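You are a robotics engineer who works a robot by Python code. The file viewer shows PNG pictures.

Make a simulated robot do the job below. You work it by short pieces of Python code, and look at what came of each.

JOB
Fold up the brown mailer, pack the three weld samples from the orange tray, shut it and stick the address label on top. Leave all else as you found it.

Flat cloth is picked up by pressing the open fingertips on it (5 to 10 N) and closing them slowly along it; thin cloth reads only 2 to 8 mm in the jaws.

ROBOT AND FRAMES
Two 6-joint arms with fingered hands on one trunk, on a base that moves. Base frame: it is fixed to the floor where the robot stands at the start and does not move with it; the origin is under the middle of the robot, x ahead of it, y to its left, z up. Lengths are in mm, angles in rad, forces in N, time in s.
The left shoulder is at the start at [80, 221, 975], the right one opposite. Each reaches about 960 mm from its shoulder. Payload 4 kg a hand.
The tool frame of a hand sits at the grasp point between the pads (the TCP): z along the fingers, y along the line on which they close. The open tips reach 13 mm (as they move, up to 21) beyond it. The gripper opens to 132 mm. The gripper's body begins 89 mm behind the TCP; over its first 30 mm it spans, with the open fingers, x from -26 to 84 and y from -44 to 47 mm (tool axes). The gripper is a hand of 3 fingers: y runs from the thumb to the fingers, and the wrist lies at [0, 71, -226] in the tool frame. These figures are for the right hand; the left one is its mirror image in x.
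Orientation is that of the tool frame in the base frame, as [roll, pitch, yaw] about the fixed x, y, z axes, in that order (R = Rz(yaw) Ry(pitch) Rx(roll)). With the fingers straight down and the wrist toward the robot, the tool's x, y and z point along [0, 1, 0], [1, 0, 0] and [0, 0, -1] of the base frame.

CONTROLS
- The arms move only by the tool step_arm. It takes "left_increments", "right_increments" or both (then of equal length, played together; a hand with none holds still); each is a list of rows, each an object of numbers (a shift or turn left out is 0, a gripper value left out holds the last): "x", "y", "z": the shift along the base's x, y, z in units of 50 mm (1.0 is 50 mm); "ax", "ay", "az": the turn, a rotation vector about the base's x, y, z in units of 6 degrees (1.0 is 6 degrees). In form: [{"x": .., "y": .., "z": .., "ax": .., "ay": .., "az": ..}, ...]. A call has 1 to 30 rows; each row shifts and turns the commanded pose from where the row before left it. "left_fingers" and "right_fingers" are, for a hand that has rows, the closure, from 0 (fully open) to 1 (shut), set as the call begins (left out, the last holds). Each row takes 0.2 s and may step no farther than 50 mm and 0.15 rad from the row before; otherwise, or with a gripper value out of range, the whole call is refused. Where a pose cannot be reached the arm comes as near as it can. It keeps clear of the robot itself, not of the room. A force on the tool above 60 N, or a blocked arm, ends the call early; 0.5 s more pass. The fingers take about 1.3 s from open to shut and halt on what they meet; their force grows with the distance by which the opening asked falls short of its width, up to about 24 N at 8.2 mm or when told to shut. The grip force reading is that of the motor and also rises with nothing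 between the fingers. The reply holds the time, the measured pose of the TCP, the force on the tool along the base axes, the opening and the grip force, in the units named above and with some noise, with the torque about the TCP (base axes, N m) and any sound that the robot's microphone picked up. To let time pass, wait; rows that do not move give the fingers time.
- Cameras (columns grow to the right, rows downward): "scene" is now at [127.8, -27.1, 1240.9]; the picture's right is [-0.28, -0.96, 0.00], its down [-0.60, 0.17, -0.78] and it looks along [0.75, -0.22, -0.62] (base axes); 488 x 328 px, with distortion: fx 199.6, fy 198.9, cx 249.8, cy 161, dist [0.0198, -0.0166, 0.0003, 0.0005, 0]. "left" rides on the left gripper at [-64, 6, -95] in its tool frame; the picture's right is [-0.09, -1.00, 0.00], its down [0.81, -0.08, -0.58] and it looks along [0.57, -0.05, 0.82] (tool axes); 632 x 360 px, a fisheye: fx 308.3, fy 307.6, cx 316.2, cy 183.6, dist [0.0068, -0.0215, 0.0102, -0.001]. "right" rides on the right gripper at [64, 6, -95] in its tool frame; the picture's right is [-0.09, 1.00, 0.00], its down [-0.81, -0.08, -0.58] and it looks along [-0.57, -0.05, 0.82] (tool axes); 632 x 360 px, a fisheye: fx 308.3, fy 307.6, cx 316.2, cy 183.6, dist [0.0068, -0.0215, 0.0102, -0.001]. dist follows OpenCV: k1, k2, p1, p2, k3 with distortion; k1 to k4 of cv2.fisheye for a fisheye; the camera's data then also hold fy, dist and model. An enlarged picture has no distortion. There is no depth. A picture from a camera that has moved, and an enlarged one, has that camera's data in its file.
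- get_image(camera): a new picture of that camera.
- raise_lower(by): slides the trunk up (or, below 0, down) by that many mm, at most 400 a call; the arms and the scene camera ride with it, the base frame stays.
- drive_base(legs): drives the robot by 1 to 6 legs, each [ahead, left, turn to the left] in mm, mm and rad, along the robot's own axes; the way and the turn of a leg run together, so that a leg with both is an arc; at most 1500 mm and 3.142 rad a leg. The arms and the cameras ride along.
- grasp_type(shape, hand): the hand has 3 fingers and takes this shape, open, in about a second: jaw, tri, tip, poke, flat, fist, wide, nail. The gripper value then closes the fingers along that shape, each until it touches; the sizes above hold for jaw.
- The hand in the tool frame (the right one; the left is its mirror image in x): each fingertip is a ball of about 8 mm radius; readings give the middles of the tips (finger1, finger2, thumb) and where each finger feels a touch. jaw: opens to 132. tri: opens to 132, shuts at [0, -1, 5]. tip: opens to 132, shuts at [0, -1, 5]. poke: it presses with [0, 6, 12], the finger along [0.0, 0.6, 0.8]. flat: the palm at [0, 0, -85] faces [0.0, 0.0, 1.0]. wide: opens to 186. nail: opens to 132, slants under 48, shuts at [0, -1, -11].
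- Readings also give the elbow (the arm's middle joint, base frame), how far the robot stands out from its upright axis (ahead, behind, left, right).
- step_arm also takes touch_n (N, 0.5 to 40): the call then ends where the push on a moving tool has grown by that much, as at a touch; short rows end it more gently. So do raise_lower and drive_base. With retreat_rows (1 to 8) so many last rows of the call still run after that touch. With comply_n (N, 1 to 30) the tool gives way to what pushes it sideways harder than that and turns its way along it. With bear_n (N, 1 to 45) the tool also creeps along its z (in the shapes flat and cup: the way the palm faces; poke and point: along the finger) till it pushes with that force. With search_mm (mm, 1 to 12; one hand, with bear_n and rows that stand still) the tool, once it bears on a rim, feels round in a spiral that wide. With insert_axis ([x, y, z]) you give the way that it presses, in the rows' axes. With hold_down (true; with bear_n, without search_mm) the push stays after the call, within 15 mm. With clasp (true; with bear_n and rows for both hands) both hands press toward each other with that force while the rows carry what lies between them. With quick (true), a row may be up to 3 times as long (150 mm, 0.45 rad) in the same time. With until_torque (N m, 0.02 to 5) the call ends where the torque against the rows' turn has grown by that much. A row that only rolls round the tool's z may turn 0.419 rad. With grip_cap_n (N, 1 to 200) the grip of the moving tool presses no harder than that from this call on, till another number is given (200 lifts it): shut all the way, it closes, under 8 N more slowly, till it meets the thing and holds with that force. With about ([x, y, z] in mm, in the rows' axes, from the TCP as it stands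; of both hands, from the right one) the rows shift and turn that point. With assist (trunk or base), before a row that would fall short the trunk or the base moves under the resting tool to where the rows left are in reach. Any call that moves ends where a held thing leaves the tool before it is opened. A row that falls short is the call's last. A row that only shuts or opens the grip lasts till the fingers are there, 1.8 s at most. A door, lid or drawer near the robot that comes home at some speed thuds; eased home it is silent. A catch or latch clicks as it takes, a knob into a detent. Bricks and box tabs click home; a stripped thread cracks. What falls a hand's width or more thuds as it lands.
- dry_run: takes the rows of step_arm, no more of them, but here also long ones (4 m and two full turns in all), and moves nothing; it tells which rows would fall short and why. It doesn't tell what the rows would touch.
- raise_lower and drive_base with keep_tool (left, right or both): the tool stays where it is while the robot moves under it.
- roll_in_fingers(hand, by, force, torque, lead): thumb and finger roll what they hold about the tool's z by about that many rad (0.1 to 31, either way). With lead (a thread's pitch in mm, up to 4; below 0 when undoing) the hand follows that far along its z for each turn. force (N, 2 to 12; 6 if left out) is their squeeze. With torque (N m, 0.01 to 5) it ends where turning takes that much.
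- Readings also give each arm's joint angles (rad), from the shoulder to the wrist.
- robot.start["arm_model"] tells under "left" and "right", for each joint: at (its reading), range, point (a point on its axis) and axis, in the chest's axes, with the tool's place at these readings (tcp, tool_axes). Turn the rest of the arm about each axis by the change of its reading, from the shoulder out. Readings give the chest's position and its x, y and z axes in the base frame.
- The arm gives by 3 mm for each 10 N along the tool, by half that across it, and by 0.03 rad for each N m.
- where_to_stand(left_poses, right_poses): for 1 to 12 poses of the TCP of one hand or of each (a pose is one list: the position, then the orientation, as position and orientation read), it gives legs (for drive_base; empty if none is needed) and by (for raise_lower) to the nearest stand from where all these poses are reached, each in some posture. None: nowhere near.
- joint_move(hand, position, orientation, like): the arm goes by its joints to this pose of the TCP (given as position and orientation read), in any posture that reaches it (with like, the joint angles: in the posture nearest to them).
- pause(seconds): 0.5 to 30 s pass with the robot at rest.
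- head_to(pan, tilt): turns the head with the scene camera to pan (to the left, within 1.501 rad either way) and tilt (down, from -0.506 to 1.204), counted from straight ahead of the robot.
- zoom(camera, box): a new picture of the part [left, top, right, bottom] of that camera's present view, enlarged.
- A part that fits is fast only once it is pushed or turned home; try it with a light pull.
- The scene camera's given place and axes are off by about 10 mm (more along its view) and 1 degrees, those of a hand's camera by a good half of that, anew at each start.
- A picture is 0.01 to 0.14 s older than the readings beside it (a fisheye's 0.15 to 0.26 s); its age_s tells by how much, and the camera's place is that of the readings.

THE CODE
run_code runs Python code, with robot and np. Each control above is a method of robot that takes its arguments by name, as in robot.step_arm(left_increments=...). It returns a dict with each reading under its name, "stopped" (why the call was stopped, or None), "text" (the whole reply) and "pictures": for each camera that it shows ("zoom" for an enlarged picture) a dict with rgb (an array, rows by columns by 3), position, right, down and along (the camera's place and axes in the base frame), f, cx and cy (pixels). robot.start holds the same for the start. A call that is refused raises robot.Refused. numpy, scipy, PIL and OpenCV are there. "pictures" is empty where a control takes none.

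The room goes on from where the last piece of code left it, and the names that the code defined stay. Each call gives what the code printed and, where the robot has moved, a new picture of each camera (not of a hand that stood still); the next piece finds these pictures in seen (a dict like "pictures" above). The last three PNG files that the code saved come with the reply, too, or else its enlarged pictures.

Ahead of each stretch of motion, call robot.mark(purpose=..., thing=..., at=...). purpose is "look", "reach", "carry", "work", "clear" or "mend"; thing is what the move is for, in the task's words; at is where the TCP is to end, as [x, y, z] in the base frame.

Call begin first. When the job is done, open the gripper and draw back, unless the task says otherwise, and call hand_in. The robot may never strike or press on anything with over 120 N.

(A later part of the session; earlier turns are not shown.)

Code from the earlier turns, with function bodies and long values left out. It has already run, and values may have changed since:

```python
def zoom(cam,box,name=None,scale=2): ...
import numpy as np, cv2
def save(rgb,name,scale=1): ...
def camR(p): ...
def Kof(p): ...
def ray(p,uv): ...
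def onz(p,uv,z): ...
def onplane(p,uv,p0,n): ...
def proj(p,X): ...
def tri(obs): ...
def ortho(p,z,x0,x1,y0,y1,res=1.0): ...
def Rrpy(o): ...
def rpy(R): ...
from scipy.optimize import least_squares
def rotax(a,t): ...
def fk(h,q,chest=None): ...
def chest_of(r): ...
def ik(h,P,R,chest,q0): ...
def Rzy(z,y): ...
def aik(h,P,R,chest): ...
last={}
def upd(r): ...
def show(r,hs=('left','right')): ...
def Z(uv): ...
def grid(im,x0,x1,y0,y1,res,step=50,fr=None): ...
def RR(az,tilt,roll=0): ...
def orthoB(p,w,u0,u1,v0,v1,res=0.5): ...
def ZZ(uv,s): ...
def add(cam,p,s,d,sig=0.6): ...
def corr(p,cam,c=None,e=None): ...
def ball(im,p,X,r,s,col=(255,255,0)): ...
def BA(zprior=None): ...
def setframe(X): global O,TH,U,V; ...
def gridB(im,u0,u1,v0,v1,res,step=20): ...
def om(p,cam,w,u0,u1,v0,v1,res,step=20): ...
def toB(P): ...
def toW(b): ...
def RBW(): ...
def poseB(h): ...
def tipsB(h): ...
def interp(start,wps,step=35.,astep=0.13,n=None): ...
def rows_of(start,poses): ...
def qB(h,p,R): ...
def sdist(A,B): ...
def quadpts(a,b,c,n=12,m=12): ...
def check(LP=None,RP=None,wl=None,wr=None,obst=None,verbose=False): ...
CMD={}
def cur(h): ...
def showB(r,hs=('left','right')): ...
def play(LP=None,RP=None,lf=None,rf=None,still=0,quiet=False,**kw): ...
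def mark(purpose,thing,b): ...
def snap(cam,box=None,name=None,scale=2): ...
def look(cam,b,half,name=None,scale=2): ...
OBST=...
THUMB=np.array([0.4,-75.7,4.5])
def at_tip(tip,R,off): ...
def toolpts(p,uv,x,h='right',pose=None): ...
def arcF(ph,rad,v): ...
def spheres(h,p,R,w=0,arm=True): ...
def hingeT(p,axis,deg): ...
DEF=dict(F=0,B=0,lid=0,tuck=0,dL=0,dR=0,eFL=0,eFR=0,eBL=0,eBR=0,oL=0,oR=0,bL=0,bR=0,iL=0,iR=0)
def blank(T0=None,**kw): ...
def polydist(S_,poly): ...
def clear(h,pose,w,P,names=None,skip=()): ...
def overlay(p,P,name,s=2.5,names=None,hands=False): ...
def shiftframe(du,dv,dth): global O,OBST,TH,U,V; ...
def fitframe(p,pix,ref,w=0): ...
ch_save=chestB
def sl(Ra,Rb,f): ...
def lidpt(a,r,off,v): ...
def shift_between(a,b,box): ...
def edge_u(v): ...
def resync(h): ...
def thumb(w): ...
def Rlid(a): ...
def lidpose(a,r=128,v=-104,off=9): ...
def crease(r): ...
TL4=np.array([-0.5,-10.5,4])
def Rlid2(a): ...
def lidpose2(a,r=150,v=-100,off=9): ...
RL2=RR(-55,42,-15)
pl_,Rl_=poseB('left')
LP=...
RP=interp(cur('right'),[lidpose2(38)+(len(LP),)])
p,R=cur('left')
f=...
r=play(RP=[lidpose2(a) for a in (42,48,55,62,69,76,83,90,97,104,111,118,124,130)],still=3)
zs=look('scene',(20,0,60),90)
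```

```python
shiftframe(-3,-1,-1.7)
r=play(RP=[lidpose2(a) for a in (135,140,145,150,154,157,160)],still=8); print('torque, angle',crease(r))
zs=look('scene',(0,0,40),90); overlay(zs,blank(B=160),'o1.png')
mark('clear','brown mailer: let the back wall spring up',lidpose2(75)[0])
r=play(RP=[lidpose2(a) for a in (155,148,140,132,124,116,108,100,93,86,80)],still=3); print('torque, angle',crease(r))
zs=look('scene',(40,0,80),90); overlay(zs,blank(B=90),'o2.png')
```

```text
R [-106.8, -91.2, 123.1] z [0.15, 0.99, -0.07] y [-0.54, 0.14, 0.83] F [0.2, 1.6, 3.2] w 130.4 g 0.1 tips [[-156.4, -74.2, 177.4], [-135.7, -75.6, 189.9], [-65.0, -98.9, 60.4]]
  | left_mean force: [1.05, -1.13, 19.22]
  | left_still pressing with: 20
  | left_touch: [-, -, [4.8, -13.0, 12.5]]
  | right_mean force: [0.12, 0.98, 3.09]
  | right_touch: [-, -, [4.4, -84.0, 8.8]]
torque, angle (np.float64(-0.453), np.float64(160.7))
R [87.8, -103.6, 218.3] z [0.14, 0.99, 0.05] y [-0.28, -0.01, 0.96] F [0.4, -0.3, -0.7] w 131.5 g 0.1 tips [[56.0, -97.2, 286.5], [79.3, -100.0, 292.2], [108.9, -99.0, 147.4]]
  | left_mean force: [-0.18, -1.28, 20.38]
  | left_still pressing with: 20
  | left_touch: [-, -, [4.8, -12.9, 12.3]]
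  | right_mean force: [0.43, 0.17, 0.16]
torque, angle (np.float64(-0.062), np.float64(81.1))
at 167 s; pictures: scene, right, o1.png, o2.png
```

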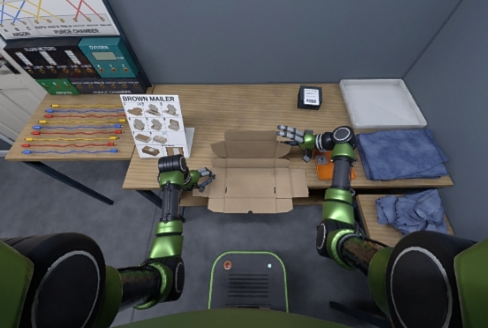

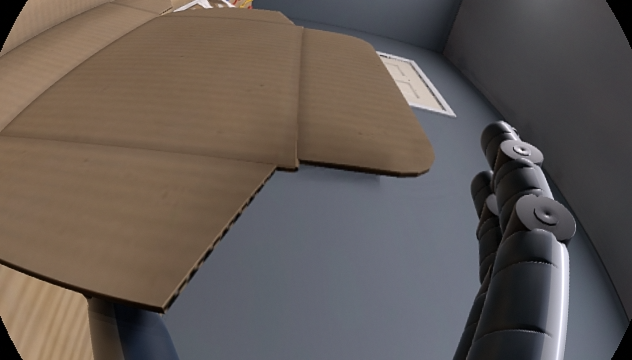

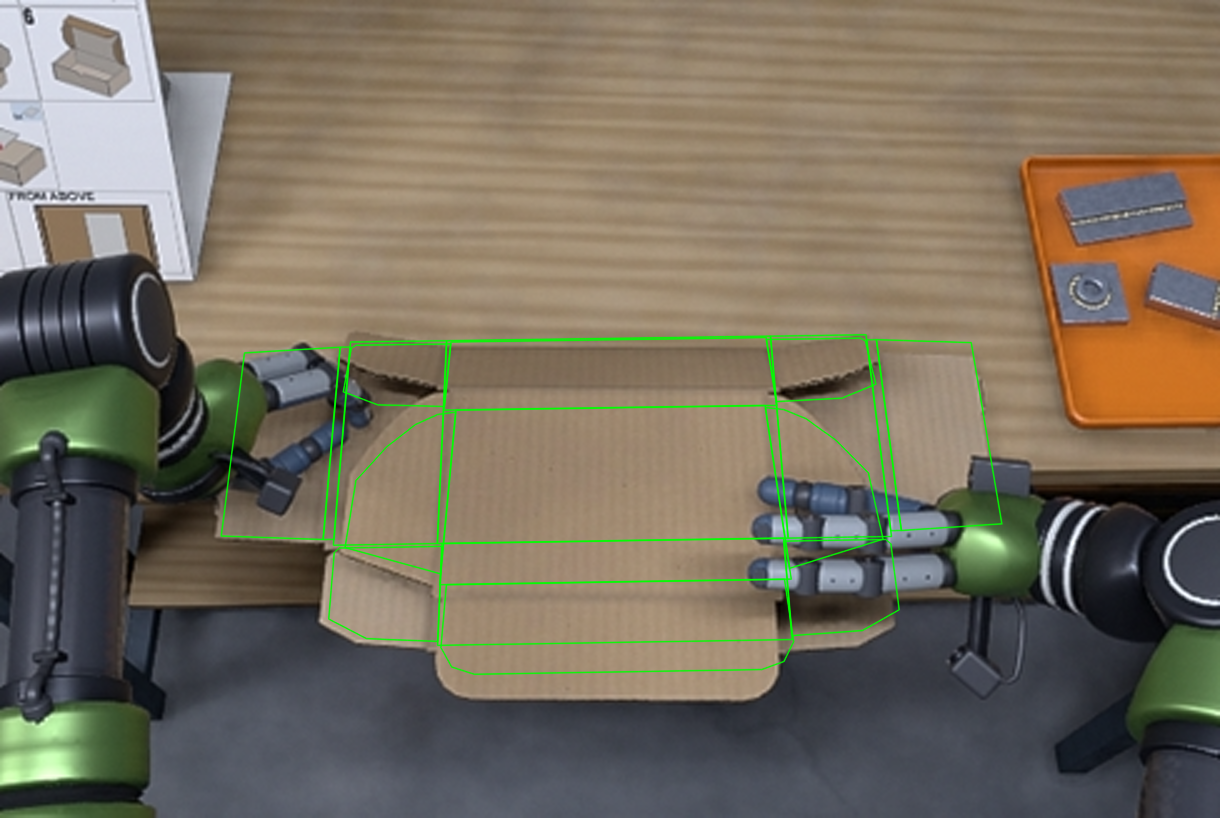

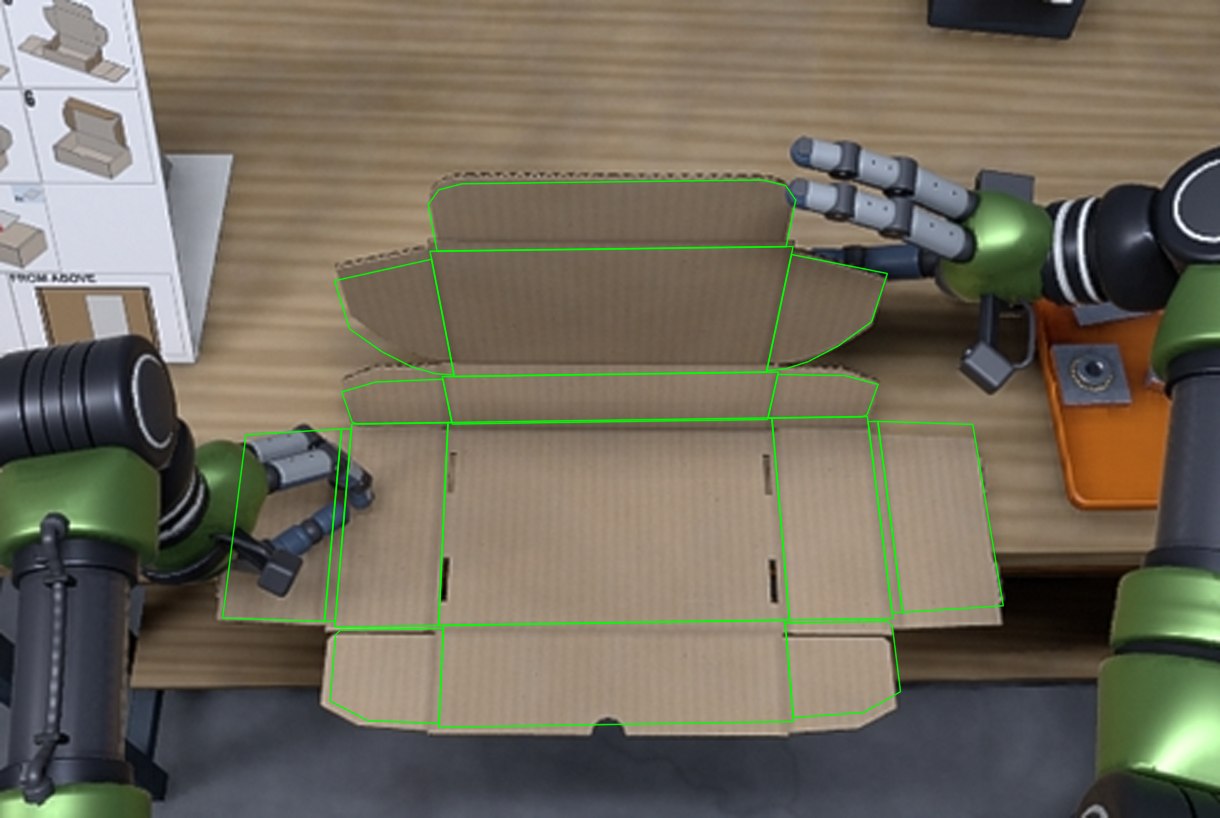

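```python
lib5=r'''
def blankT(T0=None,**kw):
    a=dict(DEF); a.update(kw); T0=np.eye(4) if T0 is None else T0; T={'base':T0}
    T['F']=T0@hingeT((-75,0),(0,1,0),a['F']); T['B']=T0@hingeT((75,0),(0,-1,0),a['B'])
    T['lid']=T['B']@hingeT((143,0),(0,-1,0),a['lid']); T['tuck']=T['lid']@hingeT((288,0),(0,-1,0),a['tuck'])
    for n,s in (('L',1),('R',-1)):
        ax=(s,0,0)
        T['d'+n]=T['lid']@hingeT((0,s*104),ax,a['d'+n]); T['eF'+n]=T['F']@hingeT((0,s*112),ax,a['eF'+n]); T['eB'+n]=T['B']@hingeT((0,s*112),ax,a['eB'+n])
        T['o'+n]=T0@hingeT((0,s*115),ax,a['o'+n]); T['b'+n]=T['o'+n]@hingeT((0,s*183),ax,a['b'+n]); T['i'+n]=T['b'+n]@hingeT((0,s*190),ax,a['i'+n])
    return T
def T0of(du,dv,dth): return np.r_[np.c_[rotax([0,0,1],np.radians(dth)),[du,dv,0]],[[0,0,0,1]]]
ST=dict(DEF)
def fitblank(obs,free,frame=True,apply=True):
    """obs: list of (picture, scale, [(panel,(u,v),(px,py)),...])"""
    def un(x):
        a=dict(ST); a.update(zip(free,x[3:])); return (T0of(*x[:3]) if frame else np.eye(4)),a
    def f(x):
        T0,a=un(x); T=blankT(T0,**a); r=[x[:3]*0.01,(x[3:]-np.array([ST[k] for k in free]))*0.005]
        for p,s,L in obs:
            X=np.array([(T[n]@np.array([c[0],c[1],c[2] if len(c)>2 else -0.5,1]))[:3] for n,c,_ in L]); W=toW(X)
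            d=np.linalg.norm(W-p['position'],axis=1)[:,None]/p['f']
            r.append(((proj(p,W)-ZZ([q for _,_,q in L],s))*d).ravel())
        return np.concatenate(r)
    s=least_squares(f,np.r_[0,0,0,[ST[k] for k in free]],loss='soft_l1',f_scale=1.5)
    print('frame',s.x[:3].round(1),{k:round(v,1) for k,v in zip(free,s.x[3:].tolist())},'resid mm',np.hypot(*s.fun[3+len(free):].reshape(-1,2).T).round(1).tolist())
    if apply:
        ST.update(zip(free,s.x[3:].tolist()))
        if frame: shiftframe(*s.x[:3])
'''
open('/workdir/lib5.py','w').write(lib5); exec(lib5)
zs=look('scene',(40,0,80),70,'z1.png',2.5); pr=snap('right'); pl=snap('left')
zr=snap('right',[0,0,300,200],'z2.png',1.5); zl=snap('left',[0,0,260,220],'z3.png',1.5)
```

```text
at 167 s; pictures: z1.png, z2.png, z3.png
```

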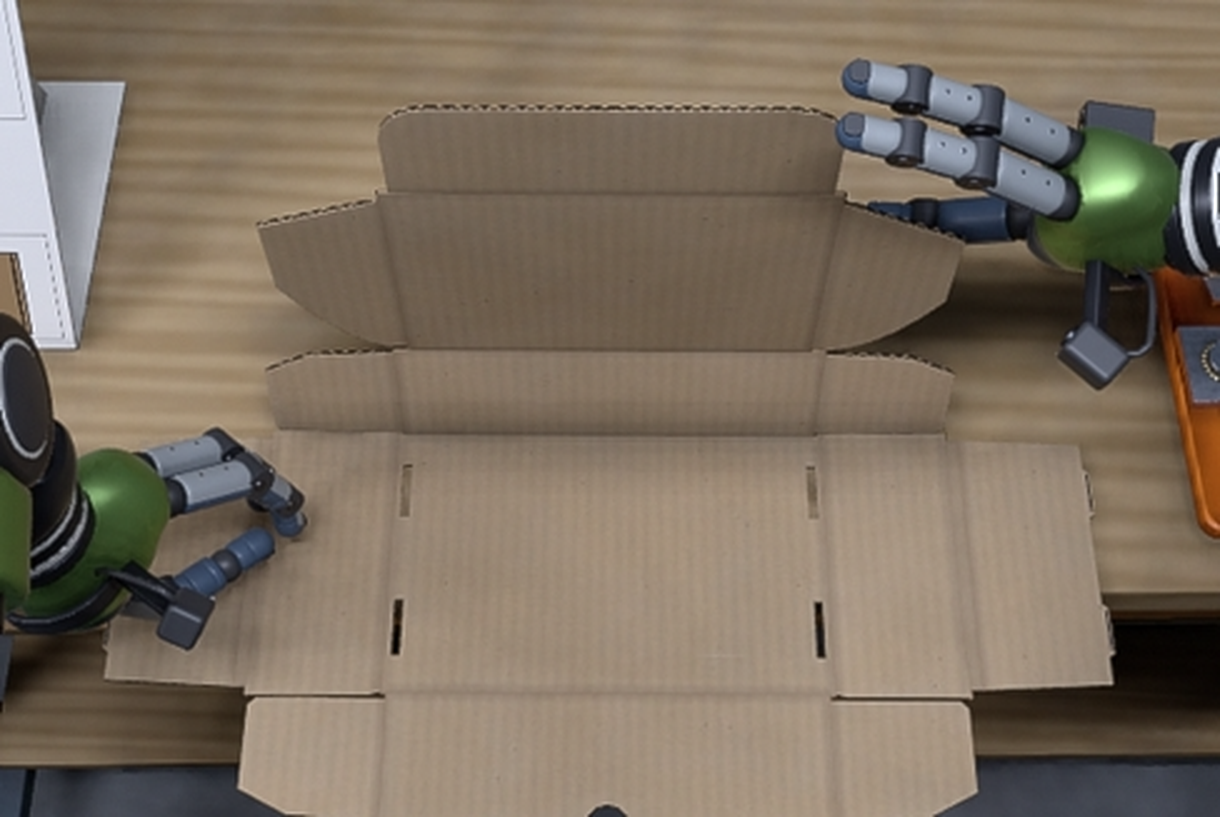

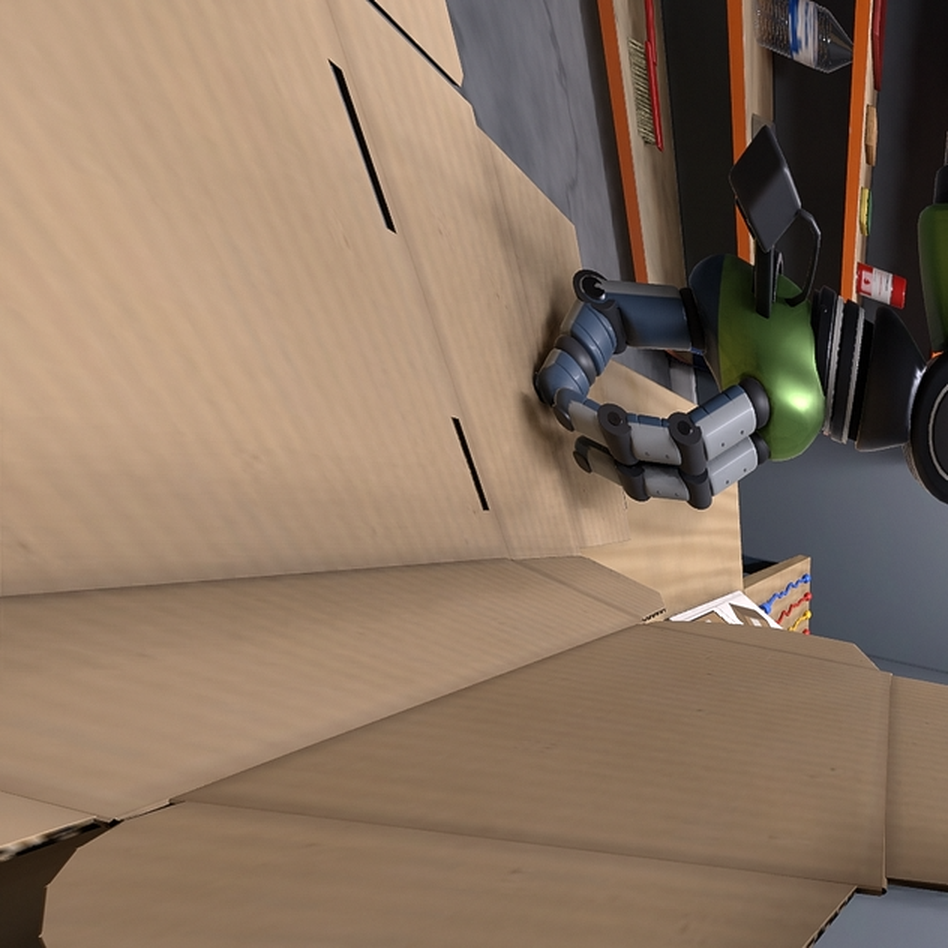

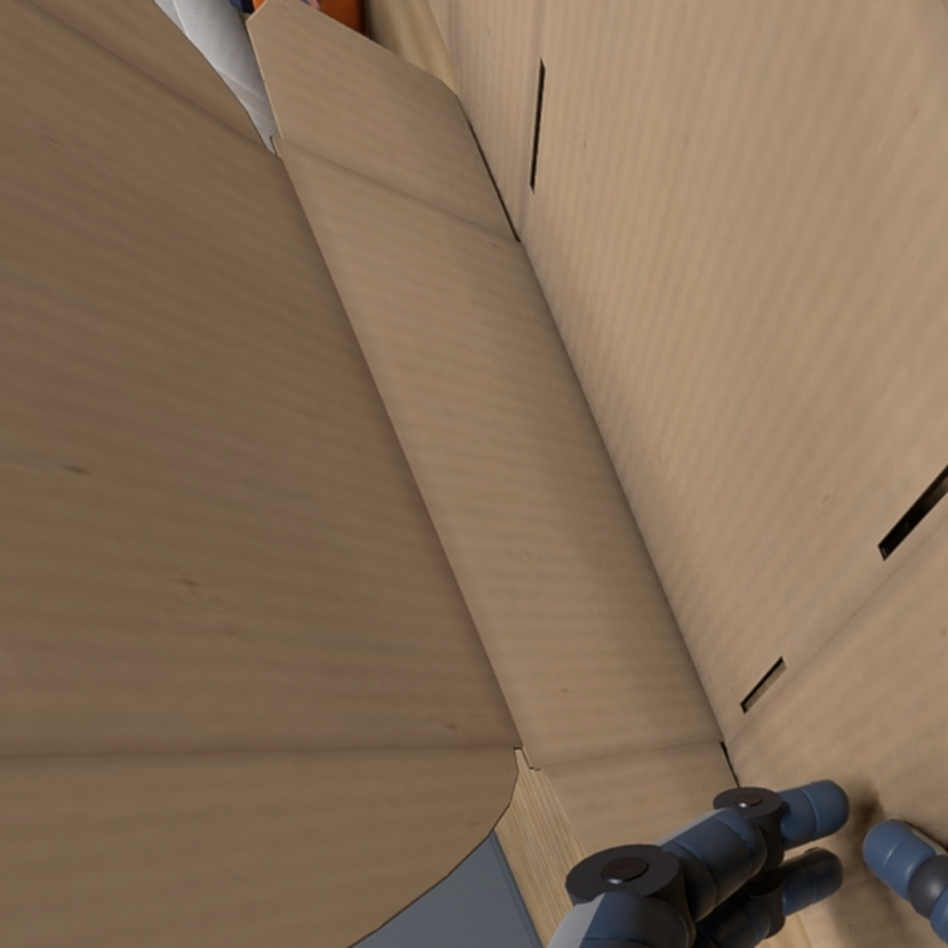

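```python
ST.update(B=80,lid=10)
SL={'SLb':('base',(39,109.5)),'SLf':('base',(-39,109.5)),'SRb':('base',(39,-109.5)),'SRf':('base',(-39,-109.5))}
fitblank([(zs,2.5,[(*SL['SLb'],(406,491)),(*SL['SLf'],(397,627)),(*SL['SRb'],(812,492)),(*SL['SRf'],(819,629)),('iL',(-67.8,257),(105,678)),('iR',(-67.8,-257),(1113,683)),('B',(143,104),(405,348)),('B',(143,-104),(814,349)),('eBL',(124,182),(266,370)),('eBR',(124,-182),(954,371)),('lid',(288,104),(376,193)),('lid',(288,-104),(845,193)),('dL',(259,163.5),(257,225)),('dR',(259,-163.5),(964,241))]),
 (zr,1.5,[('B',(143,-104),(172,801)),('B',(143,104),(640,624)),('lid',(288,-104),(884,890)),('lid',(288,104),(886,673)),(*SL['SLb'],(470,464))]),
 (zl,1.5,[('B',(143,104),(521,747)),('B',(143,-104),(277,152)),('eBR',(124,-182),(272,-4)),(*SL['SLb'],(763,685)),(*SL['SRb'],(538,127))])],['B','lid','eBL','eBR','dL','dR'])
overlay(zs,blank(**ST),'o1.png'); print(edge_u(200),edge_u(-200))
```

```text
frame [-6.6  0.3 -1.4] {'B': 78.3, 'lid': 12.4, 'eBL': -1.4, 'eBR': -2.1, 'dL': -0.3, 'dR': 5.2} resid mm [1.7, 1.5, 1.7, 1.8, 1.3, 1.7, 4.6, 2.3, 1.9, 2.2, 3.3, 1.2, 2.1, 2.2, 6.1, 1.6, 1.7, 5.2, 3.3, 5.7, 10.2, 20.4, 2.5, 7.4]
-23.461348456226865 -16.52520888876293
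at 167 s; pictures: o1.png
```

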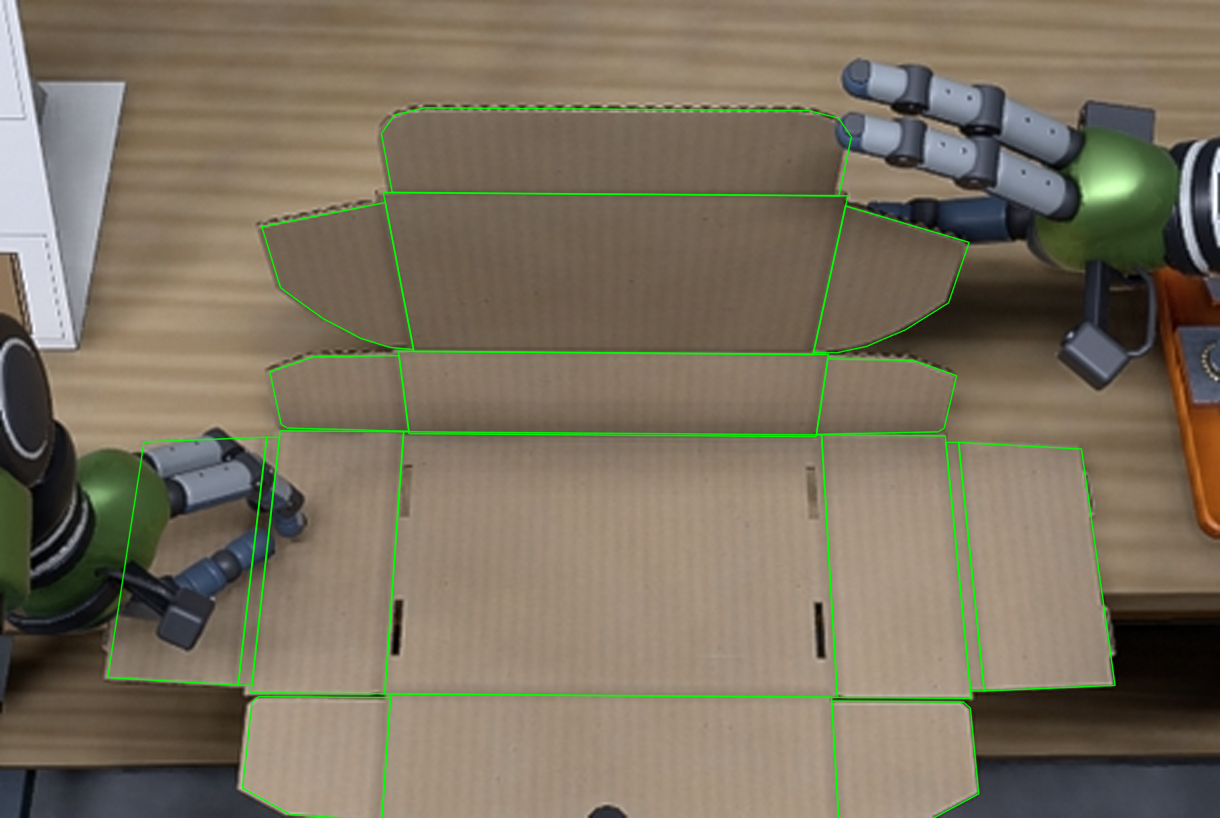

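```python
c0,A0=ch_save(); print(c0)
chestB=lambda: (c0+[0,0,90],A0)
def Pst(**k): a=dict(ST); a.update(k); return blank(**a)
out=[]
PF=[Pst(F=a) for a in (60,90,115,140)]+[Pst(F=80,B=92)]
for az in range(-100,-39,15):
  for tilt in range(15,51,7):
    for roll in (-15,0,15,30,150,165,180,195):
        R=RR(az,tilt,roll); S_=spheres('left',np.zeros(3),R,4,False); low=S_[:,2]-S_[:,3]; i=low.argmin()
        if i not in (0,9,18): continue
        p=np.array([22,60,8.])-S_[i,:3]; mg=min(qB('left',p,R)[1],qB('left',p+[0,0,70],R)[1])
        if mg<0.1: continue
        c=min(min(clear('left',(p,R),4,P,['F','eFL','B','eBL','lid','dL','tuck']).values()) for P in PF)
        out.append((c,az,tilt,roll,round(float(mg),2),int(i)))
out.sort(reverse=True); print(*out[:14],sep='\n')
print('R ears / side')
for P_,R in [((-100,-167,35),RR(80,55)),((-25,-121,35),RR(85,55)),((-43,-58,35),RR(85,55)),((92,-167,35),rotax([0,-1,0],.44)@RR(85,60)),((40,-58,35),rotax([0,-1,0],.44)@RR(85,60))]:
    print(P_,round(qB('right',at_tip(P_,R,THUMB),R)[1],2))
for P_,t in [((0,-128,90),90),((0,-110,80),55),((0,-94,61),27),((0,-110,35),10),((0,-110,40),0)]:
    print(P_,t,[round(qB('right',np.array(P_,float),RR(az,t))[1],2) for az in (90,80)],[round(qB('left',np.array(P_,float)*[1,-1,1],RR(-az,t))[1],2) for az in (90,80)])
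chestB=ch_save
```

```text
[-470.77892506    6.86048681  621.92305551]
(3.0, -40, 29, 30, 0.38, 18)
(2.8, -70, 50, 0, 0.56, 18)
(1.4, -70, 43, 0, 0.47, 18)
(0.5, -55, 29, 30, 0.48, 18)
(0.4, -85, 43, 15, 0.63, 18)
(-0.1, -85, 50, 15, 0.69, 18)
(-0.2, -40, 15, 150, 0.23, 9)
(-0.8, -70, 50, 180, 0.62, 0)
(-1.3, -55, 50, 195, 0.75, 0)
(-1.5, -55, 36, 15, 0.47, 18)
(-1.5, -85, 36, 30, 0.73, 18)
(-1.6, -55, 43, 0, 0.47, 18)
(-2.1, -55, 43, 15, 0.59, 18)
(-2.4, -40, 29, 180, 0.96, 0)
R ears / side
(-100, -167, 35) 0.47
(-25, -121, 35) 0.48
(-43, -58, 35) 0.53
(92, -167, 35) 0.93
(40, -58, 35) 1.01
(0, -128, 90) 90 [np.float64(0.53), np.float64(0.59)] [np.float64(0.54), np.float64(0.61)]
(0, -110, 80) 55 [np.float64(0.51), np.float64(0.54)] [np.float64(0.52), np.float64(0.55)]
(0, -94, 61) 27 [np.float64(0.41), np.float64(0.37)] [np.float64(0.41), np.float64(0.37)]
(0, -110, 35) 10 [np.float64(0.37), np.float64(0.29)] [np.float64(0.36), np.float64(0.28)]
(0, -110, 40) 0 [np.float64(0.28), np.float64(0.19)] [np.float64(0.27), np.float64(0.18)]
at 167 s; pictures: none, as the robot has not moved
```

```python
chestB=lambda: (c0+[0,0,90],A0)
out=[]
PF=[Pst(F=a) for a in (80,110,138)]+[Pst(F=80,B=90)]
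for u_ in (22,32,42):
 for az in range(-100,-39,15):
  for tilt in range(22,58,7):
    for roll in (-15,0,15,30):
        R=RR(az,tilt,roll); S_=spheres('left',np.zeros(3),R,4,False); low=S_[:,2]-S_[:,3]; i=low.argmin()
        if i not in (0,9,18): continue
        oth=np.delete(low,[0,1,2,9,10,11,18,19,20]).min()-low[i]
        if oth<3: continue
        p=np.array([u_,70,8.])-S_[i,:3]; mg=min(qB('left',p,R)[1],qB('left',p+[0,0,70],R)[1])
        if mg<0.15: continue
        cs=[clear('left',(p,R),4,P,['F','eFL','B','eBL','lid','dL']) for P in PF]
        out.append((min(min(c.values()) for c in cs),u_,az,tilt,roll,round(float(mg),2),int(i),min(c['F'] for c in cs),min(c['eFL'] for c in cs),min(c['B'] for c in cs),min(c['lid'] for c in cs),min(c['dL'] for c in cs)))
out.sort(reverse=True); print(*out[:10],sep='\n')
chestB=ch_save
```

```text
(12.6, 22, -70, 36, 15, 0.52, 18, 12.6, 14.8, 31.8, 12.6, 17.0)
(12.5, 32, -55, 36, 15, 0.47, 18, 12.5, 20.0, 18.7, 12.7, 17.6)
(12.1, 22, -55, 22, 30, 0.37, 18, 17.5, 26.1, 31.4, 12.1, 20.8)
(12.0, 22, -70, 29, 30, 0.58, 18, 12.0, 13.7, 36.3, 18.9, 21.3)
(12.0, 22, -70, 22, 30, 0.48, 18, 13.8, 21.1, 35.9, 12.0, 13.1)
(11.8, 32, -40, 29, 30, 0.39, 18, 11.8, 19.2, 18.4, 18.4, 29.1)
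(11.5, 22, -70, 43, 0, 0.46, 18, 16.7, 16.5, 27.8, 18.2, 11.5)
(11.1, 32, -55, 29, 30, 0.49, 18, 11.1, 20.8, 21.9, 16.0, 22.5)
(10.8, 32, -55, 43, 0, 0.47, 18, 12.0, 10.8, 16.4, 19.0, 19.0)
(9.6, 22, -40, 22, 30, 0.27, 18, 13.8, 16.0, 27.7, 9.6, 27.4)
at 167 s; pictures: none, as the robot has not moved
```

```python
RL3=RR(-67,36,15); RF0=RR(0,78)
pl_,Rl_=poseB('left'); CMD['left']=(pl_+[0,0,-7],Rl_); pr_,Rr_=cur('right')
mark('clear','brown mailer: hands off the back wall',pr_+[-10,-110,70])
r=play(interp(cur('left'),[(pl_+[0,0,10],Rl_,4)]),interp((pr_,Rr_),[(pr_+[3,-50,-10],Rr_,2),(pr_+[-10,-110,-30],Rr_,2)]),quiet=True)
r=robot.raise_lower(by=90); CMD.clear(); showB(r); print(r['trunk travel left (down, up)'])
pl_,Rl_=cur('left'); pr_,Rr_=cur('right')
LP=interp((pl_,Rl_),[(at_tip((18,90,70),RL3,TL4),RL3,5),(at_tip((25,70,20),RL3,TL4),RL3,4)])
T54=np.array([0.3,-35,-4])
RP=interp((pr_,Rr_),[((-50,-210,170),sl(Rr_,RF0,0.45),5),((-150,-90,80),sl(Rr_,RF0,0.9),5),(at_tip((-172,-28,-5),RF0,T54),RF0,4),(at_tip((-160,-25,-22),RF0,T54),RF0,2),(at_tip((-128,-25,-18),RF0,T54),RF0,2)])
check(LP,RP,wl=4,wr=54)
print(min(min(clear('right',p,70,blank(**ST)).values()) for p in RP[:-2]),[clear('right',p,54,blank(**ST),['F']) for p in RP[-4:]])
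print(min(min(clear('left',p,4,blank(**ST)).values()) for p in LP))
```

```text
L [7.2, 182.4, 115.3] z [0.4, -0.53, -0.75] y [0.63, -0.43, 0.64] F [0.6, -0.6, 0.1] w 4.2 g 0.1 tips [[7.6, 167.1, 119.8], [24.2, 184.1, 116.4], [1.6, 184.7, 105.2]]
R [87.6, -212.8, 277.3] z [0.12, 0.99, 0.05] y [-0.28, -0.02, 0.96] F [0.3, 0.5, -0.2] w 131.5 g 0.0 tips [[55.8, -207.0, 345.5], [79.2, -209.4, 351.2], [108.4, -207.7, 206.4]]
[-818.0, 22.0]
min: jointL 27 jointR 35 | hands 106 | obstL 187 obstR 145 | lowL 13 lowR -34 at [0, 0, 19, 0, 4, 9, 17] of 20
13.2 [{'F': 14.4}, {'F': 17.7}, {'F': 12.5}, {'F': 8.8}]
13.7
at 171 s; pictures: scene, right, left
```

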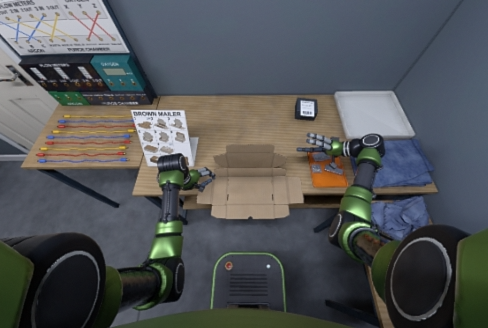

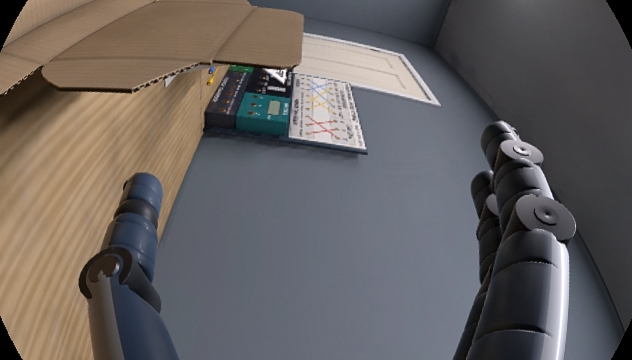

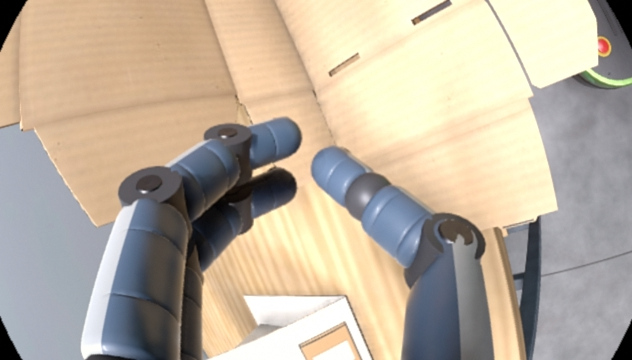

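```python
T54=np.array([0.3,-36.5,-6.7])
mark('reach','brown mailer: hold the base, thumb under the front wall',RP[-1][0])
r=play(LP,RP,rf=1-54/132.)
p,R=cur('left')
r=play(LP=interp((p,R),[(p+[0,0,-18],R)],step=2.5),touch_n=4,quiet=True)
r=robot.step_arm(left_increments=[{}]*6,bear_n=18,hold_down=True,insert_axis=[0,0,-1]); showB(r)
def Fpt(a,r,off,v): a=np.radians(a); return np.array([-75-r*np.cos(a)-off*np.sin(a),v,-0.8+r*np.sin(a)-off*np.cos(a)])
def Fpose(a,r=52,v=-25,off=9.5): R=RR(0,np.interp(a,[0,60,140],[78,72,58])); return (at_tip(Fpt(a,r,off,v),R,T54),R)
for a in (0,30,60,90,120,140):
    print(a,round(qB('right',*Fpose(a))[1],2),round(sdist(spheres('right',*Fpose(a),54),spheres('left',*poseB('left'),4))),clear('left',poseB('left'),4,Pst(F=a),['F','eFL']))
zs=look('scene',(0,0,40),70); overlay(zs,blank(**ST),'o1.png')
```

```text
L [19.0, 78.6, 67.6] z [0.23, -0.54, -0.81] y [0.07, -0.82, 0.57] F [0.3, 0.0, 0.2] w 4.2 g 0.0 tips [[9.5, 65.8, 67.4], [32.9, 69.5, 71.6], [18.8, 85.4, 57.9]]
R [-64.1, -193.3, 156.6] z [0.76, 0.65, -0.03] y [-0.04, 0.09, 1.0] F [0.3, -0.2, 0.4] w 53.6 g 0.1 tips [[-79.1, -185.5, 189.1], [-62.4, -204.1, 192.1], [-68.5, -201.1, 122.4]]
  | right hand out of reach, approached as far as the arm can: row 7 (row 7: the arm would meet the robot's body; short by 6.0 mm and 0.017 rad)
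L [20.6, 78.7, 17.2] z [0.23, -0.54, -0.81] y [0.07, -0.82, 0.57] F [-0.8, 1.5, 4.6] w 4.2 g 0.1 tips [[11.2, 65.9, 17.0], [34.5, 69.5, 21.3], [20.5, 85.0, 9.4]]
R [-64.5, -193.0, 156.8] z [0.76, 0.65, -0.03] y [-0.04, 0.09, 1.0] F [-0.3, -1.1, 0.1] w 53.6 g 0.1 tips [[-79.0, -185.7, 190.7], [-64.6, -203.6, 193.2], [-68.9, -200.9, 122.6]]
  | left_mean force: [0.03, 0.36, 0.7]
  | left_still pressing with: 18
  | left_touch: [-, -, [-5.0, -9.5, 14.4]]
  | right_mean force: [0.01, 0.15, -0.05]
0 0.68 111 {'F': 73.0, 'eFL': 73.1}
30 0.73 105 {'F': 62.6, 'eFL': 62.5}
60 0.78 99 {'F': 31.6, 'eFL': 32.1}
90 0.82 78 {'F': 7.2, 'eFL': 9.5}
120 0.86 58 {'F': 27.3, 'eFL': 28.1}
140 0.83 47 {'F': 20.2, 'eFL': 19.9}
at 178 s; pictures: scene, right, left, o1.png
```

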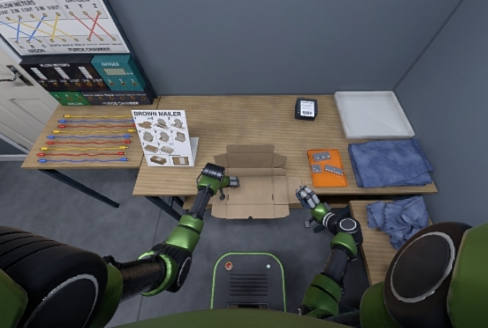

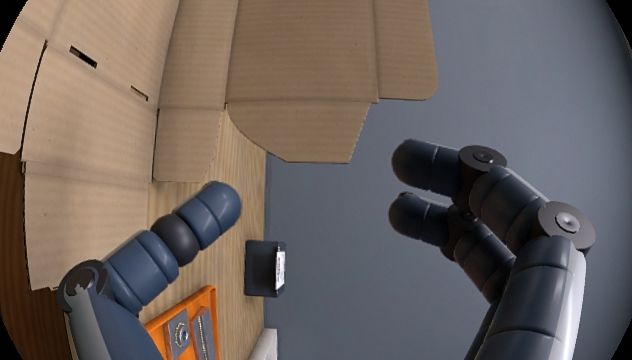

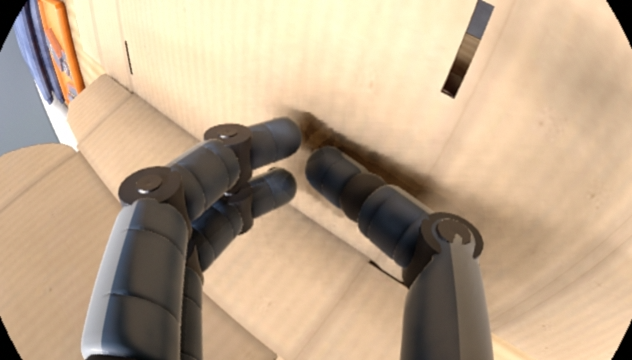

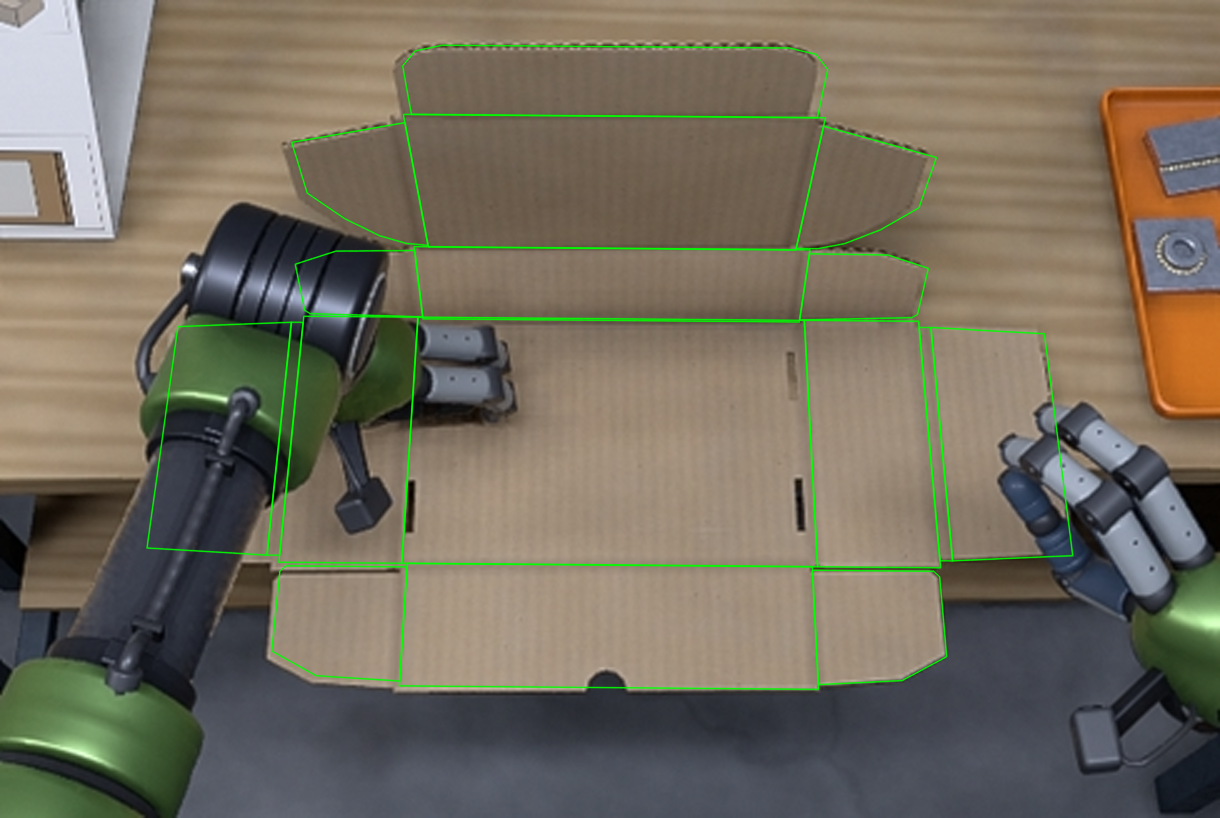

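```python
def dry(LP=None,RP=None):
    a={}; n=max(len(LP or []),len(RP or []))
    for h,P in (('left',LP),('right',RP)):
        if P:
            k=max(1,int(np.ceil(n/30))); Q=(P+[P[-1]]*(n-len(P)))
            Q=Q[k-1::k]+([Q[-1]] if n%k else [])
            a[h+'_increments']=rows_of(cur(h),Q)
    t=robot.dry_run(**a)['text']; ok=t.startswith('every row')
    if not ok: print('DRY:',t.split('\n')[0][:600])
    return ok
_play=play
def play(LP=None,RP=None,**kw):
    if not dry(LP,RP): raise RuntimeError('dry run failed')
    r=_play(LP,RP,**kw)
    if 'out of reach' in r['text']:
        CMD.clear(); raise RuntimeError('fell short')
    return r
def Fpose(a,r=52,v=-30,off=9.5): R=RR(np.interp(a,[0,90],[18,10]),np.interp(a,[0,60,140],[74,70,58])); return (at_tip(Fpt(a,r,off,v),R,T54),R)
RF0=Fpose(0)[1]; CMD.pop('right',None); pr_,Rr_=cur('right')
RP=interp((pr_,Rr_),[((-70,-80,135),RR(35,80),4),((-135,-35,75),RR(24,76),3),(at_tip((-170,-36,0),RF0,T54),RF0,3),(at_tip((-160,-35,-20),RF0,T54),RF0,2),(at_tip((-127,-30,-17),RF0,T54),RF0,2)])
check(None,RP,wr=54); print(min(min(clear('right',p,60,blank(**ST)).values()) for p in RP))
ARC=[Fpose(a) for a in (0,6,13,21,30,40,50,60,70,80,90,100,110,118,125,131,136,140)]
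check(None,ARC,wr=54); print(dry(None,RP+ARC))
mark('reach','brown mailer: thumb under the front wall',RP[-1][0])
r=play(RP=RP); showB(r,('left',))
```

```text
min: jointL 72 jointR 54 | hands 109 | obstL 190 obstR 177 | lowL 1 lowR -29 at [0, 5, 13, 0, 0, 0, 11] of 14
7.5
min: jointL 72 jointR 69 | hands 64 | obstL 190 obstR 278 | lowL 1 lowR -19 at [0, 5, 17, 0, 17, 0, 0] of 18
DRY: right hand would fall short: row 1, 2, 3, 4, 5, 6, 7, 8, 9, 10, 11, 12, 13, 14, 15, 16 (row 1: the arm would meet the robot's body; short by 55.0 mm and 0.105 rad; another posture of the arm reaches the last pose; with assist the robot looks for a place from which the rows are in reach)
False
DRY: right hand would fall short: row 1, 2, 3, 4, 5, 6, 7, 8, 9, 10 (row 1: the arm would meet the robot's body; short by 27.0 mm and 0.052 rad; another posture of the arm reaches the last pose; with assist the robot looks for a place from which the rows are in reach)
Traceback (most recent call last):
  File "code71", line 26, in <module>
    r=play(RP=RP); showB(r,('left',))
  File "code71", line 14, in play
    if not dry(LP,RP): raise RuntimeError('dry run failed')
                       ^^^^^^^^^^^^^^^^^^^^^^^^^^^^^^^^^^^^
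RuntimeError: dry run failed
at 178 s; pictures: scene
```

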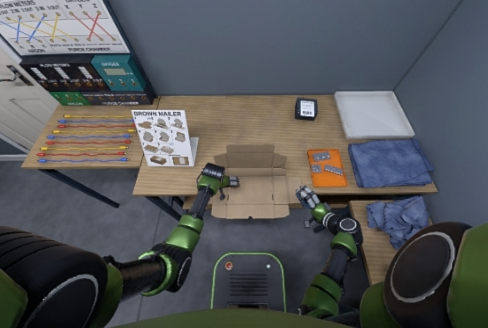

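```python
c,A=chestB(); print(c,toB(last['right_elbow'])-c,last['right_joint angles'])
for i,p in enumerate(RP):
    q,mg=qB('right',*p); print(i,q.round(2),(fk('right',q,chestB())[2][3]-c).round(0),(fk('right',q,chestB())[2][5]-c).round(0))
for d in ((30,0,0),(0,30,0),(0,0,30),(0,0,-30),(20,30,0),(-20,0,0),(0,-30,0)):
    P=[(pr_+np.array(d,float),Rr_)]; q,_=qB('right',*P[0]); print(d,dry(None,P),(fk('right',q,chestB())[2][3]-c).round(0))
```

```text
[-470.45487102    8.52931543  711.72305551] [ -23.23955406 -140.13969148 -355.2       ] [0.674, -0.449, 0.0, 1.763, 0.887, -1.201, -1.71]
0 [ 0.52 -0.49  0.    1.79  0.84 -1.08 -1.56] [ -47. -150. -348.] [ 230. -308. -475.]
1 [ 0.34 -0.53  0.    1.82  0.78 -0.95 -1.38] [ -71. -168. -342.] [ 229. -275. -473.]
2 [ 0.14 -0.56  0.    1.84  0.67 -0.83 -1.13] [ -86. -198. -339.] [ 229. -242. -470.]
3 [-0.08 -0.56  0.    1.85  0.51 -0.73 -0.82] [ -89. -234. -338.] [ 229. -209. -468.]
4 [-0.3  -0.6   0.    1.82  0.28 -0.58 -0.42] [ -93. -275. -332.] [ 202. -182. -483.]
5 [-0.59 -0.6   0.    1.77 -0.13 -0.53  0.2 ] [ -73. -323. -330.] [ 176. -155. -498.]
6 [-0.91 -0.58  0.    1.71 -0.49 -0.62  0.82] [ -30. -358. -334.] [ 152. -127. -514.]
7 [-1.   -0.56  0.    1.66 -0.57 -0.66  0.99] [ -13. -361. -338.] [ 144. -119. -525.]
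8 [-1.08 -0.53  0.    1.61 -0.63 -0.71  1.14] [   4. -361. -342.] [ 137. -111. -537.]
9 [-1.16 -0.51  0.    1.56 -0.66 -0.75  1.27] [  19. -358. -346.] [ 130. -102. -549.]
10 [-1.13 -0.48  0.    1.51 -0.67 -0.71  1.26] [  17. -349. -349.] [ 135. -102. -559.]
11 [-1.1  -0.46  0.    1.46 -0.68 -0.68  1.25] [  17. -340. -352.] [ 140. -101. -569.]
12 [-1.   -0.44  0.    1.46 -0.64 -0.64  1.14] [  10. -327. -355.] [ 156.  -99. -567.]
13 [-0.92 -0.42  0.    1.45 -0.59 -0.61  1.03] [   7. -315. -358.] [ 172.  -96. -566.]
(30, 0, 0) True [  -9. -164. -362.]
DRY: right hand would fall short: row 1 (row 1: the arm would meet the robot's body; short by 27.0 mm and 0.0 rad; no clear posture reaches the last pose from here; it does with the base 71.0 mm ahead and 71.0 to the left; it does with the tool turned by [-0.157, 0.122, 0.175] rad about the base axes; with assist the robot looks for a place from which the rows are in reach)
(0, 30, 0) False [ -44. -150. -350.]
DRY: right hand would fall short: row 1 (row 1: the arm would meet the robot's body; short by 25.0 mm and 0.0 rad; no clear posture reaches the last pose from here; it does with the base 100.0 mm ahead and 0.0 to the left; it does with the tool turned by [-0.157, 0.122, 0.175] rad about the base axes; with assist the robot looks for a place from which the rows are in reach)
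(0, 0, 30) False [ -29. -138. -352.]
(0, 0, -30) True [ -13. -150. -359.]
DRY: right hand would fall short: row 1 (row 1: the arm would meet the robot's body; short by 5.0 mm and 0.0 rad; no clear posture reaches the last pose from here; it does with the base 71.0 mm ahead and 71.0 to the left; it does with the tool turned by [-0.209, 0.157, -0.017] rad about the base axes; with assist the robot looks for a place from which the rows are in reach)
(20, 30, 0) False [ -34. -163. -355.]
DRY: right hand would fall short: row 1 (row 1: the arm would meet the robot's body; short by 17.0 mm and 0.0 rad; no clear posture reaches the last pose from here; it does with the base 100.0 mm ahead and 0.0 to the left; it does with the tool turned by [-0.157, 0.122, 0.175] rad about the base axes; with assist the robot looks for a place from which the rows are in reach)
(-20, 0, 0) False [ -26. -128. -350.]
(0, -30, 0) True [   0. -145. -361.]
at 178 s; pictures: scene
```

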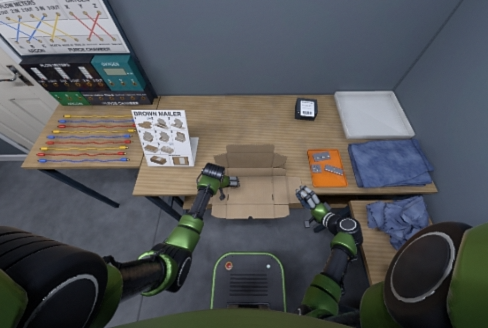

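```python
c0,A0=ch_save()
Rb=rotax([0,-1,0],.44)@RR(85,60); Rsd=Rzy([.8,.2,-.55],[0,-1,0])
tests=[('path',p) for p in RP[::3]]+[('arc',p) for p in ARC[::5]]+[('ear',(at_tip(P_,R,THUMB),R)) for P_,R in [((-100,-167,35),RR(80,55)),((-43,-58,35),RR(85,55)),((92,-167,35),Rb),((40,-58,35),Rb),((-55,-165,-12),Rsd)]]+[('side',(np.array(P_,float),RR(90,t))) for P_,t in [((0,-128,90),90),((0,-94,61),27),((0,-110,35),5)]]+[('hover',(np.array([0,-110,160.]),RR(90,30)))]
for back,dz in ((0,0),(50,0),(70,0),(90,0),(70,-30),(100,-30)):
    chestB=lambda: (c0+[-back,0,dz],A0); s=''
    for nm,p in tests:
        q,mg=qB('right',*p)
        s+=' --/-- ' if q is None else '%3d/%-3d'%((fk('right',q,chestB())[2][3]-chestB()[0])[0],mg*100)
    print(back,dz,s, round(qB('left',*poseB('left'))[1],2))
chestB=ch_save; print([n for n,_ in tests])
```

```text
0 0 -47/65 -89/59 -29/57  18/64  10/71   4/72  -1/69   2/76  24/87  19/47  81/52 124/92  66/100 59/57 207/52 136/41 158/33 132/15  0.72
50 0 -18/77 -46/71 -38/65  -4/70   5/78   7/80   2/77  20/86  55/89  67/46 131/53 176/96 116/104 92/66  --/-- 186/45 208/39 180/19  0.76
70 0  -3/81 -28/76 -32/69  -5/73  10/81  14/83   8/81  31/90  70/89  86/46 151/54 197/98 136/104109/69  --/-- 207/47 229/42 200/20  0.78
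90 0  12/86  -9/81 -24/73  -1/77  18/85  23/87  17/85  44/94  85/90 106/47 172/55 220/100157/105127/72  --/-- 228/50 252/46 219/23  0.81
70 -30 -11/76 -35/70 -42/65 -16/69  -2/77   1/79   0/78  25/82  64/80  83/38 148/45 189/89 129/96  85/66 279/49 202/38 220/33 204/12  0.68
100 -30  12/82  -7/76 -29/72 -10/74   9/82  15/85  13/84  44/88  88/81 113/39 178/47 221/93 160/97 110/70  --/-- 233/42 252/38 232/16  0.72
['path', 'path', 'path', 'path', 'path', 'arc', 'arc', 'arc', 'arc', 'ear', 'ear', 'ear', 'ear', 'ear', 'side', 'side', 'side', 'hover']
at 178 s; pictures: none, as the robot has not moved
```

```python
def Fpose(a,r=52,v=-28,off=9.5): R=RR(np.interp(a,[0,90],[10,6]),np.interp(a,[0,60,140],[70,66,56])); return (at_tip(Fpt(a,r,off,v),R,T54),R)
RF0=Fpose(0)[1]
RP=interp((pr_,Rr_),[((-40,-165,130),RR(38,72),3),((-45,-85,115),RR(22,58),3),((-100,-30,85),RR(12,58),3),(at_tip((-168,-33,5),RF0,T54),RF0,3),(at_tip((-160,-32,-20),RF0,T54),RF0,2),(at_tip((-127,-28,-17),RF0,T54),RF0,2)])
check(None,RP,wr=54); print(min(min(clear('right',p,60,blank(**ST)).values()) for p in RP))
print([int((fk('right',qB('right',*p)[0],chestB())[2][3]-c0)[0]) for p in RP])
ARC=[Fpose(a) for a in (0,6,13,21,30,40,50,60,70,80,90,100,110,118,125,131,136,140)]
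check(None,ARC,wr=54); ok=dry(None,RP+ARC); print(ok)
if ok:
    mark('reach','brown mailer: thumb under the front wall',RP[-1][0])
    r=play(RP=RP); showB(r,('left',))
```

```text
min: jointL 72 jointR 63 | hands 104 | obstL 190 obstR 160 | lowL 1 lowR -29 at [0, 5, 8, 0, 0, 0, 13] of 16
6.4
[-30, -35, -35, -54, -55, -37, -36, -26, -8, -3, 8, 28, 28, 29, 24, 21]
min: jointL 72 jointR 73 | hands 56 | obstL 190 obstR 279 | lowL 1 lowR -20 at [0, 5, 17, 0, 17, 0, 0] of 18
DRY: right hand would fall short: row 1, 2, 3, 4, 5, 6, 7, 8, 9, 10, 11, 12, 13, 14, 15, 16, 17 (row 1: the arm would meet the robot's body; short by 20.0 mm and 0.14 rad; another posture of the arm reaches the last pose; with assist the robot looks for a place from which the rows are in reach)
False
at 178 s; pictures: scene
```

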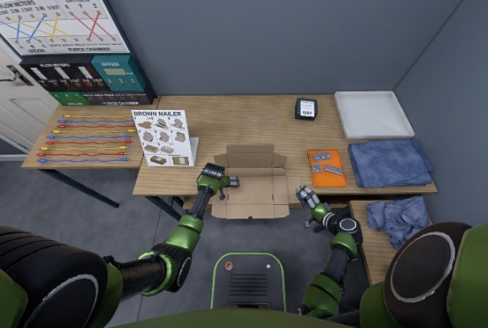

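```python
RP=interp((pr_,Rr_),[((-22,-175,125),RR(40,78),2),((-20,-110,112),RR(24,66),3),((-50,-55,100),RR(14,62),2),((-105,-30,80),RR(12,62),2),(at_tip((-168,-33,5),RF0,T54),RF0,3),(at_tip((-160,-32,-20),RF0,T54),RF0,2),(at_tip((-127,-28,-17),RF0,T54),RF0,2)])
check(None,RP,wr=54); print(min(min(clear('right',p,60,blank(**ST)).values()) for p in RP))
print([((fk('right',qB('right',*p)[0],chestB())[2][3]-c0)[:2]).astype(int).tolist() for p in RP])
ok=dry(None,RP) and dry(None,RP+ARC[::2]); print(ok)
if ok:
    mark('reach','brown mailer: thumb under the front wall',RP[-1][0])
    r=play(RP=RP); showB(r,('left',))
```

```text
min: jointL 72 jointR 67 | hands 104 | obstL 190 obstR 137 | lowL 1 lowR -29 at [0, 11, 7, 0, 1, 0, 13] of 16
6.4
[[-19, -163], [-8, -182], [-31, -192], [-43, -213], [-41, -237], [-38, -264], [-21, -284], [-18, -303], [-8, -321], [0, -333], [11, -341], [28, -345], [28, -337], [29, -328], [24, -318], [21, -307]]
True
R [-108.1, -24.1, 17.5] z [0.93, 0.16, -0.34] y [0.34, 0.06, 0.94] F [1.0, -0.7, 0.0] w 53.6 g 0.1 tips [[-105.1, -11.5, 52.8], [-101.6, -34.3, 53.4], [-127.5, -27.4, -13.7]]
  | left_still pressing with: 18
  | left_touch: [-, -, [-4.8, -12.6, 14.8]]
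L [20.5, 77.4, 19.3] z [0.24, -0.55, -0.8] y [0.07, -0.81, 0.58] F [-3.5, -3.7, 19.0] w 4.7 g 0.1 tips [[11.0, 64.6, 19.2], [34.4, 68.3, 23.4], [20.9, 85.0, 9.7]]
  | left_still pressing with: 18
  | left_touch: [-, -, [-4.8, -12.6, 14.8]]
at 182 s; pictures: scene, right, left
```

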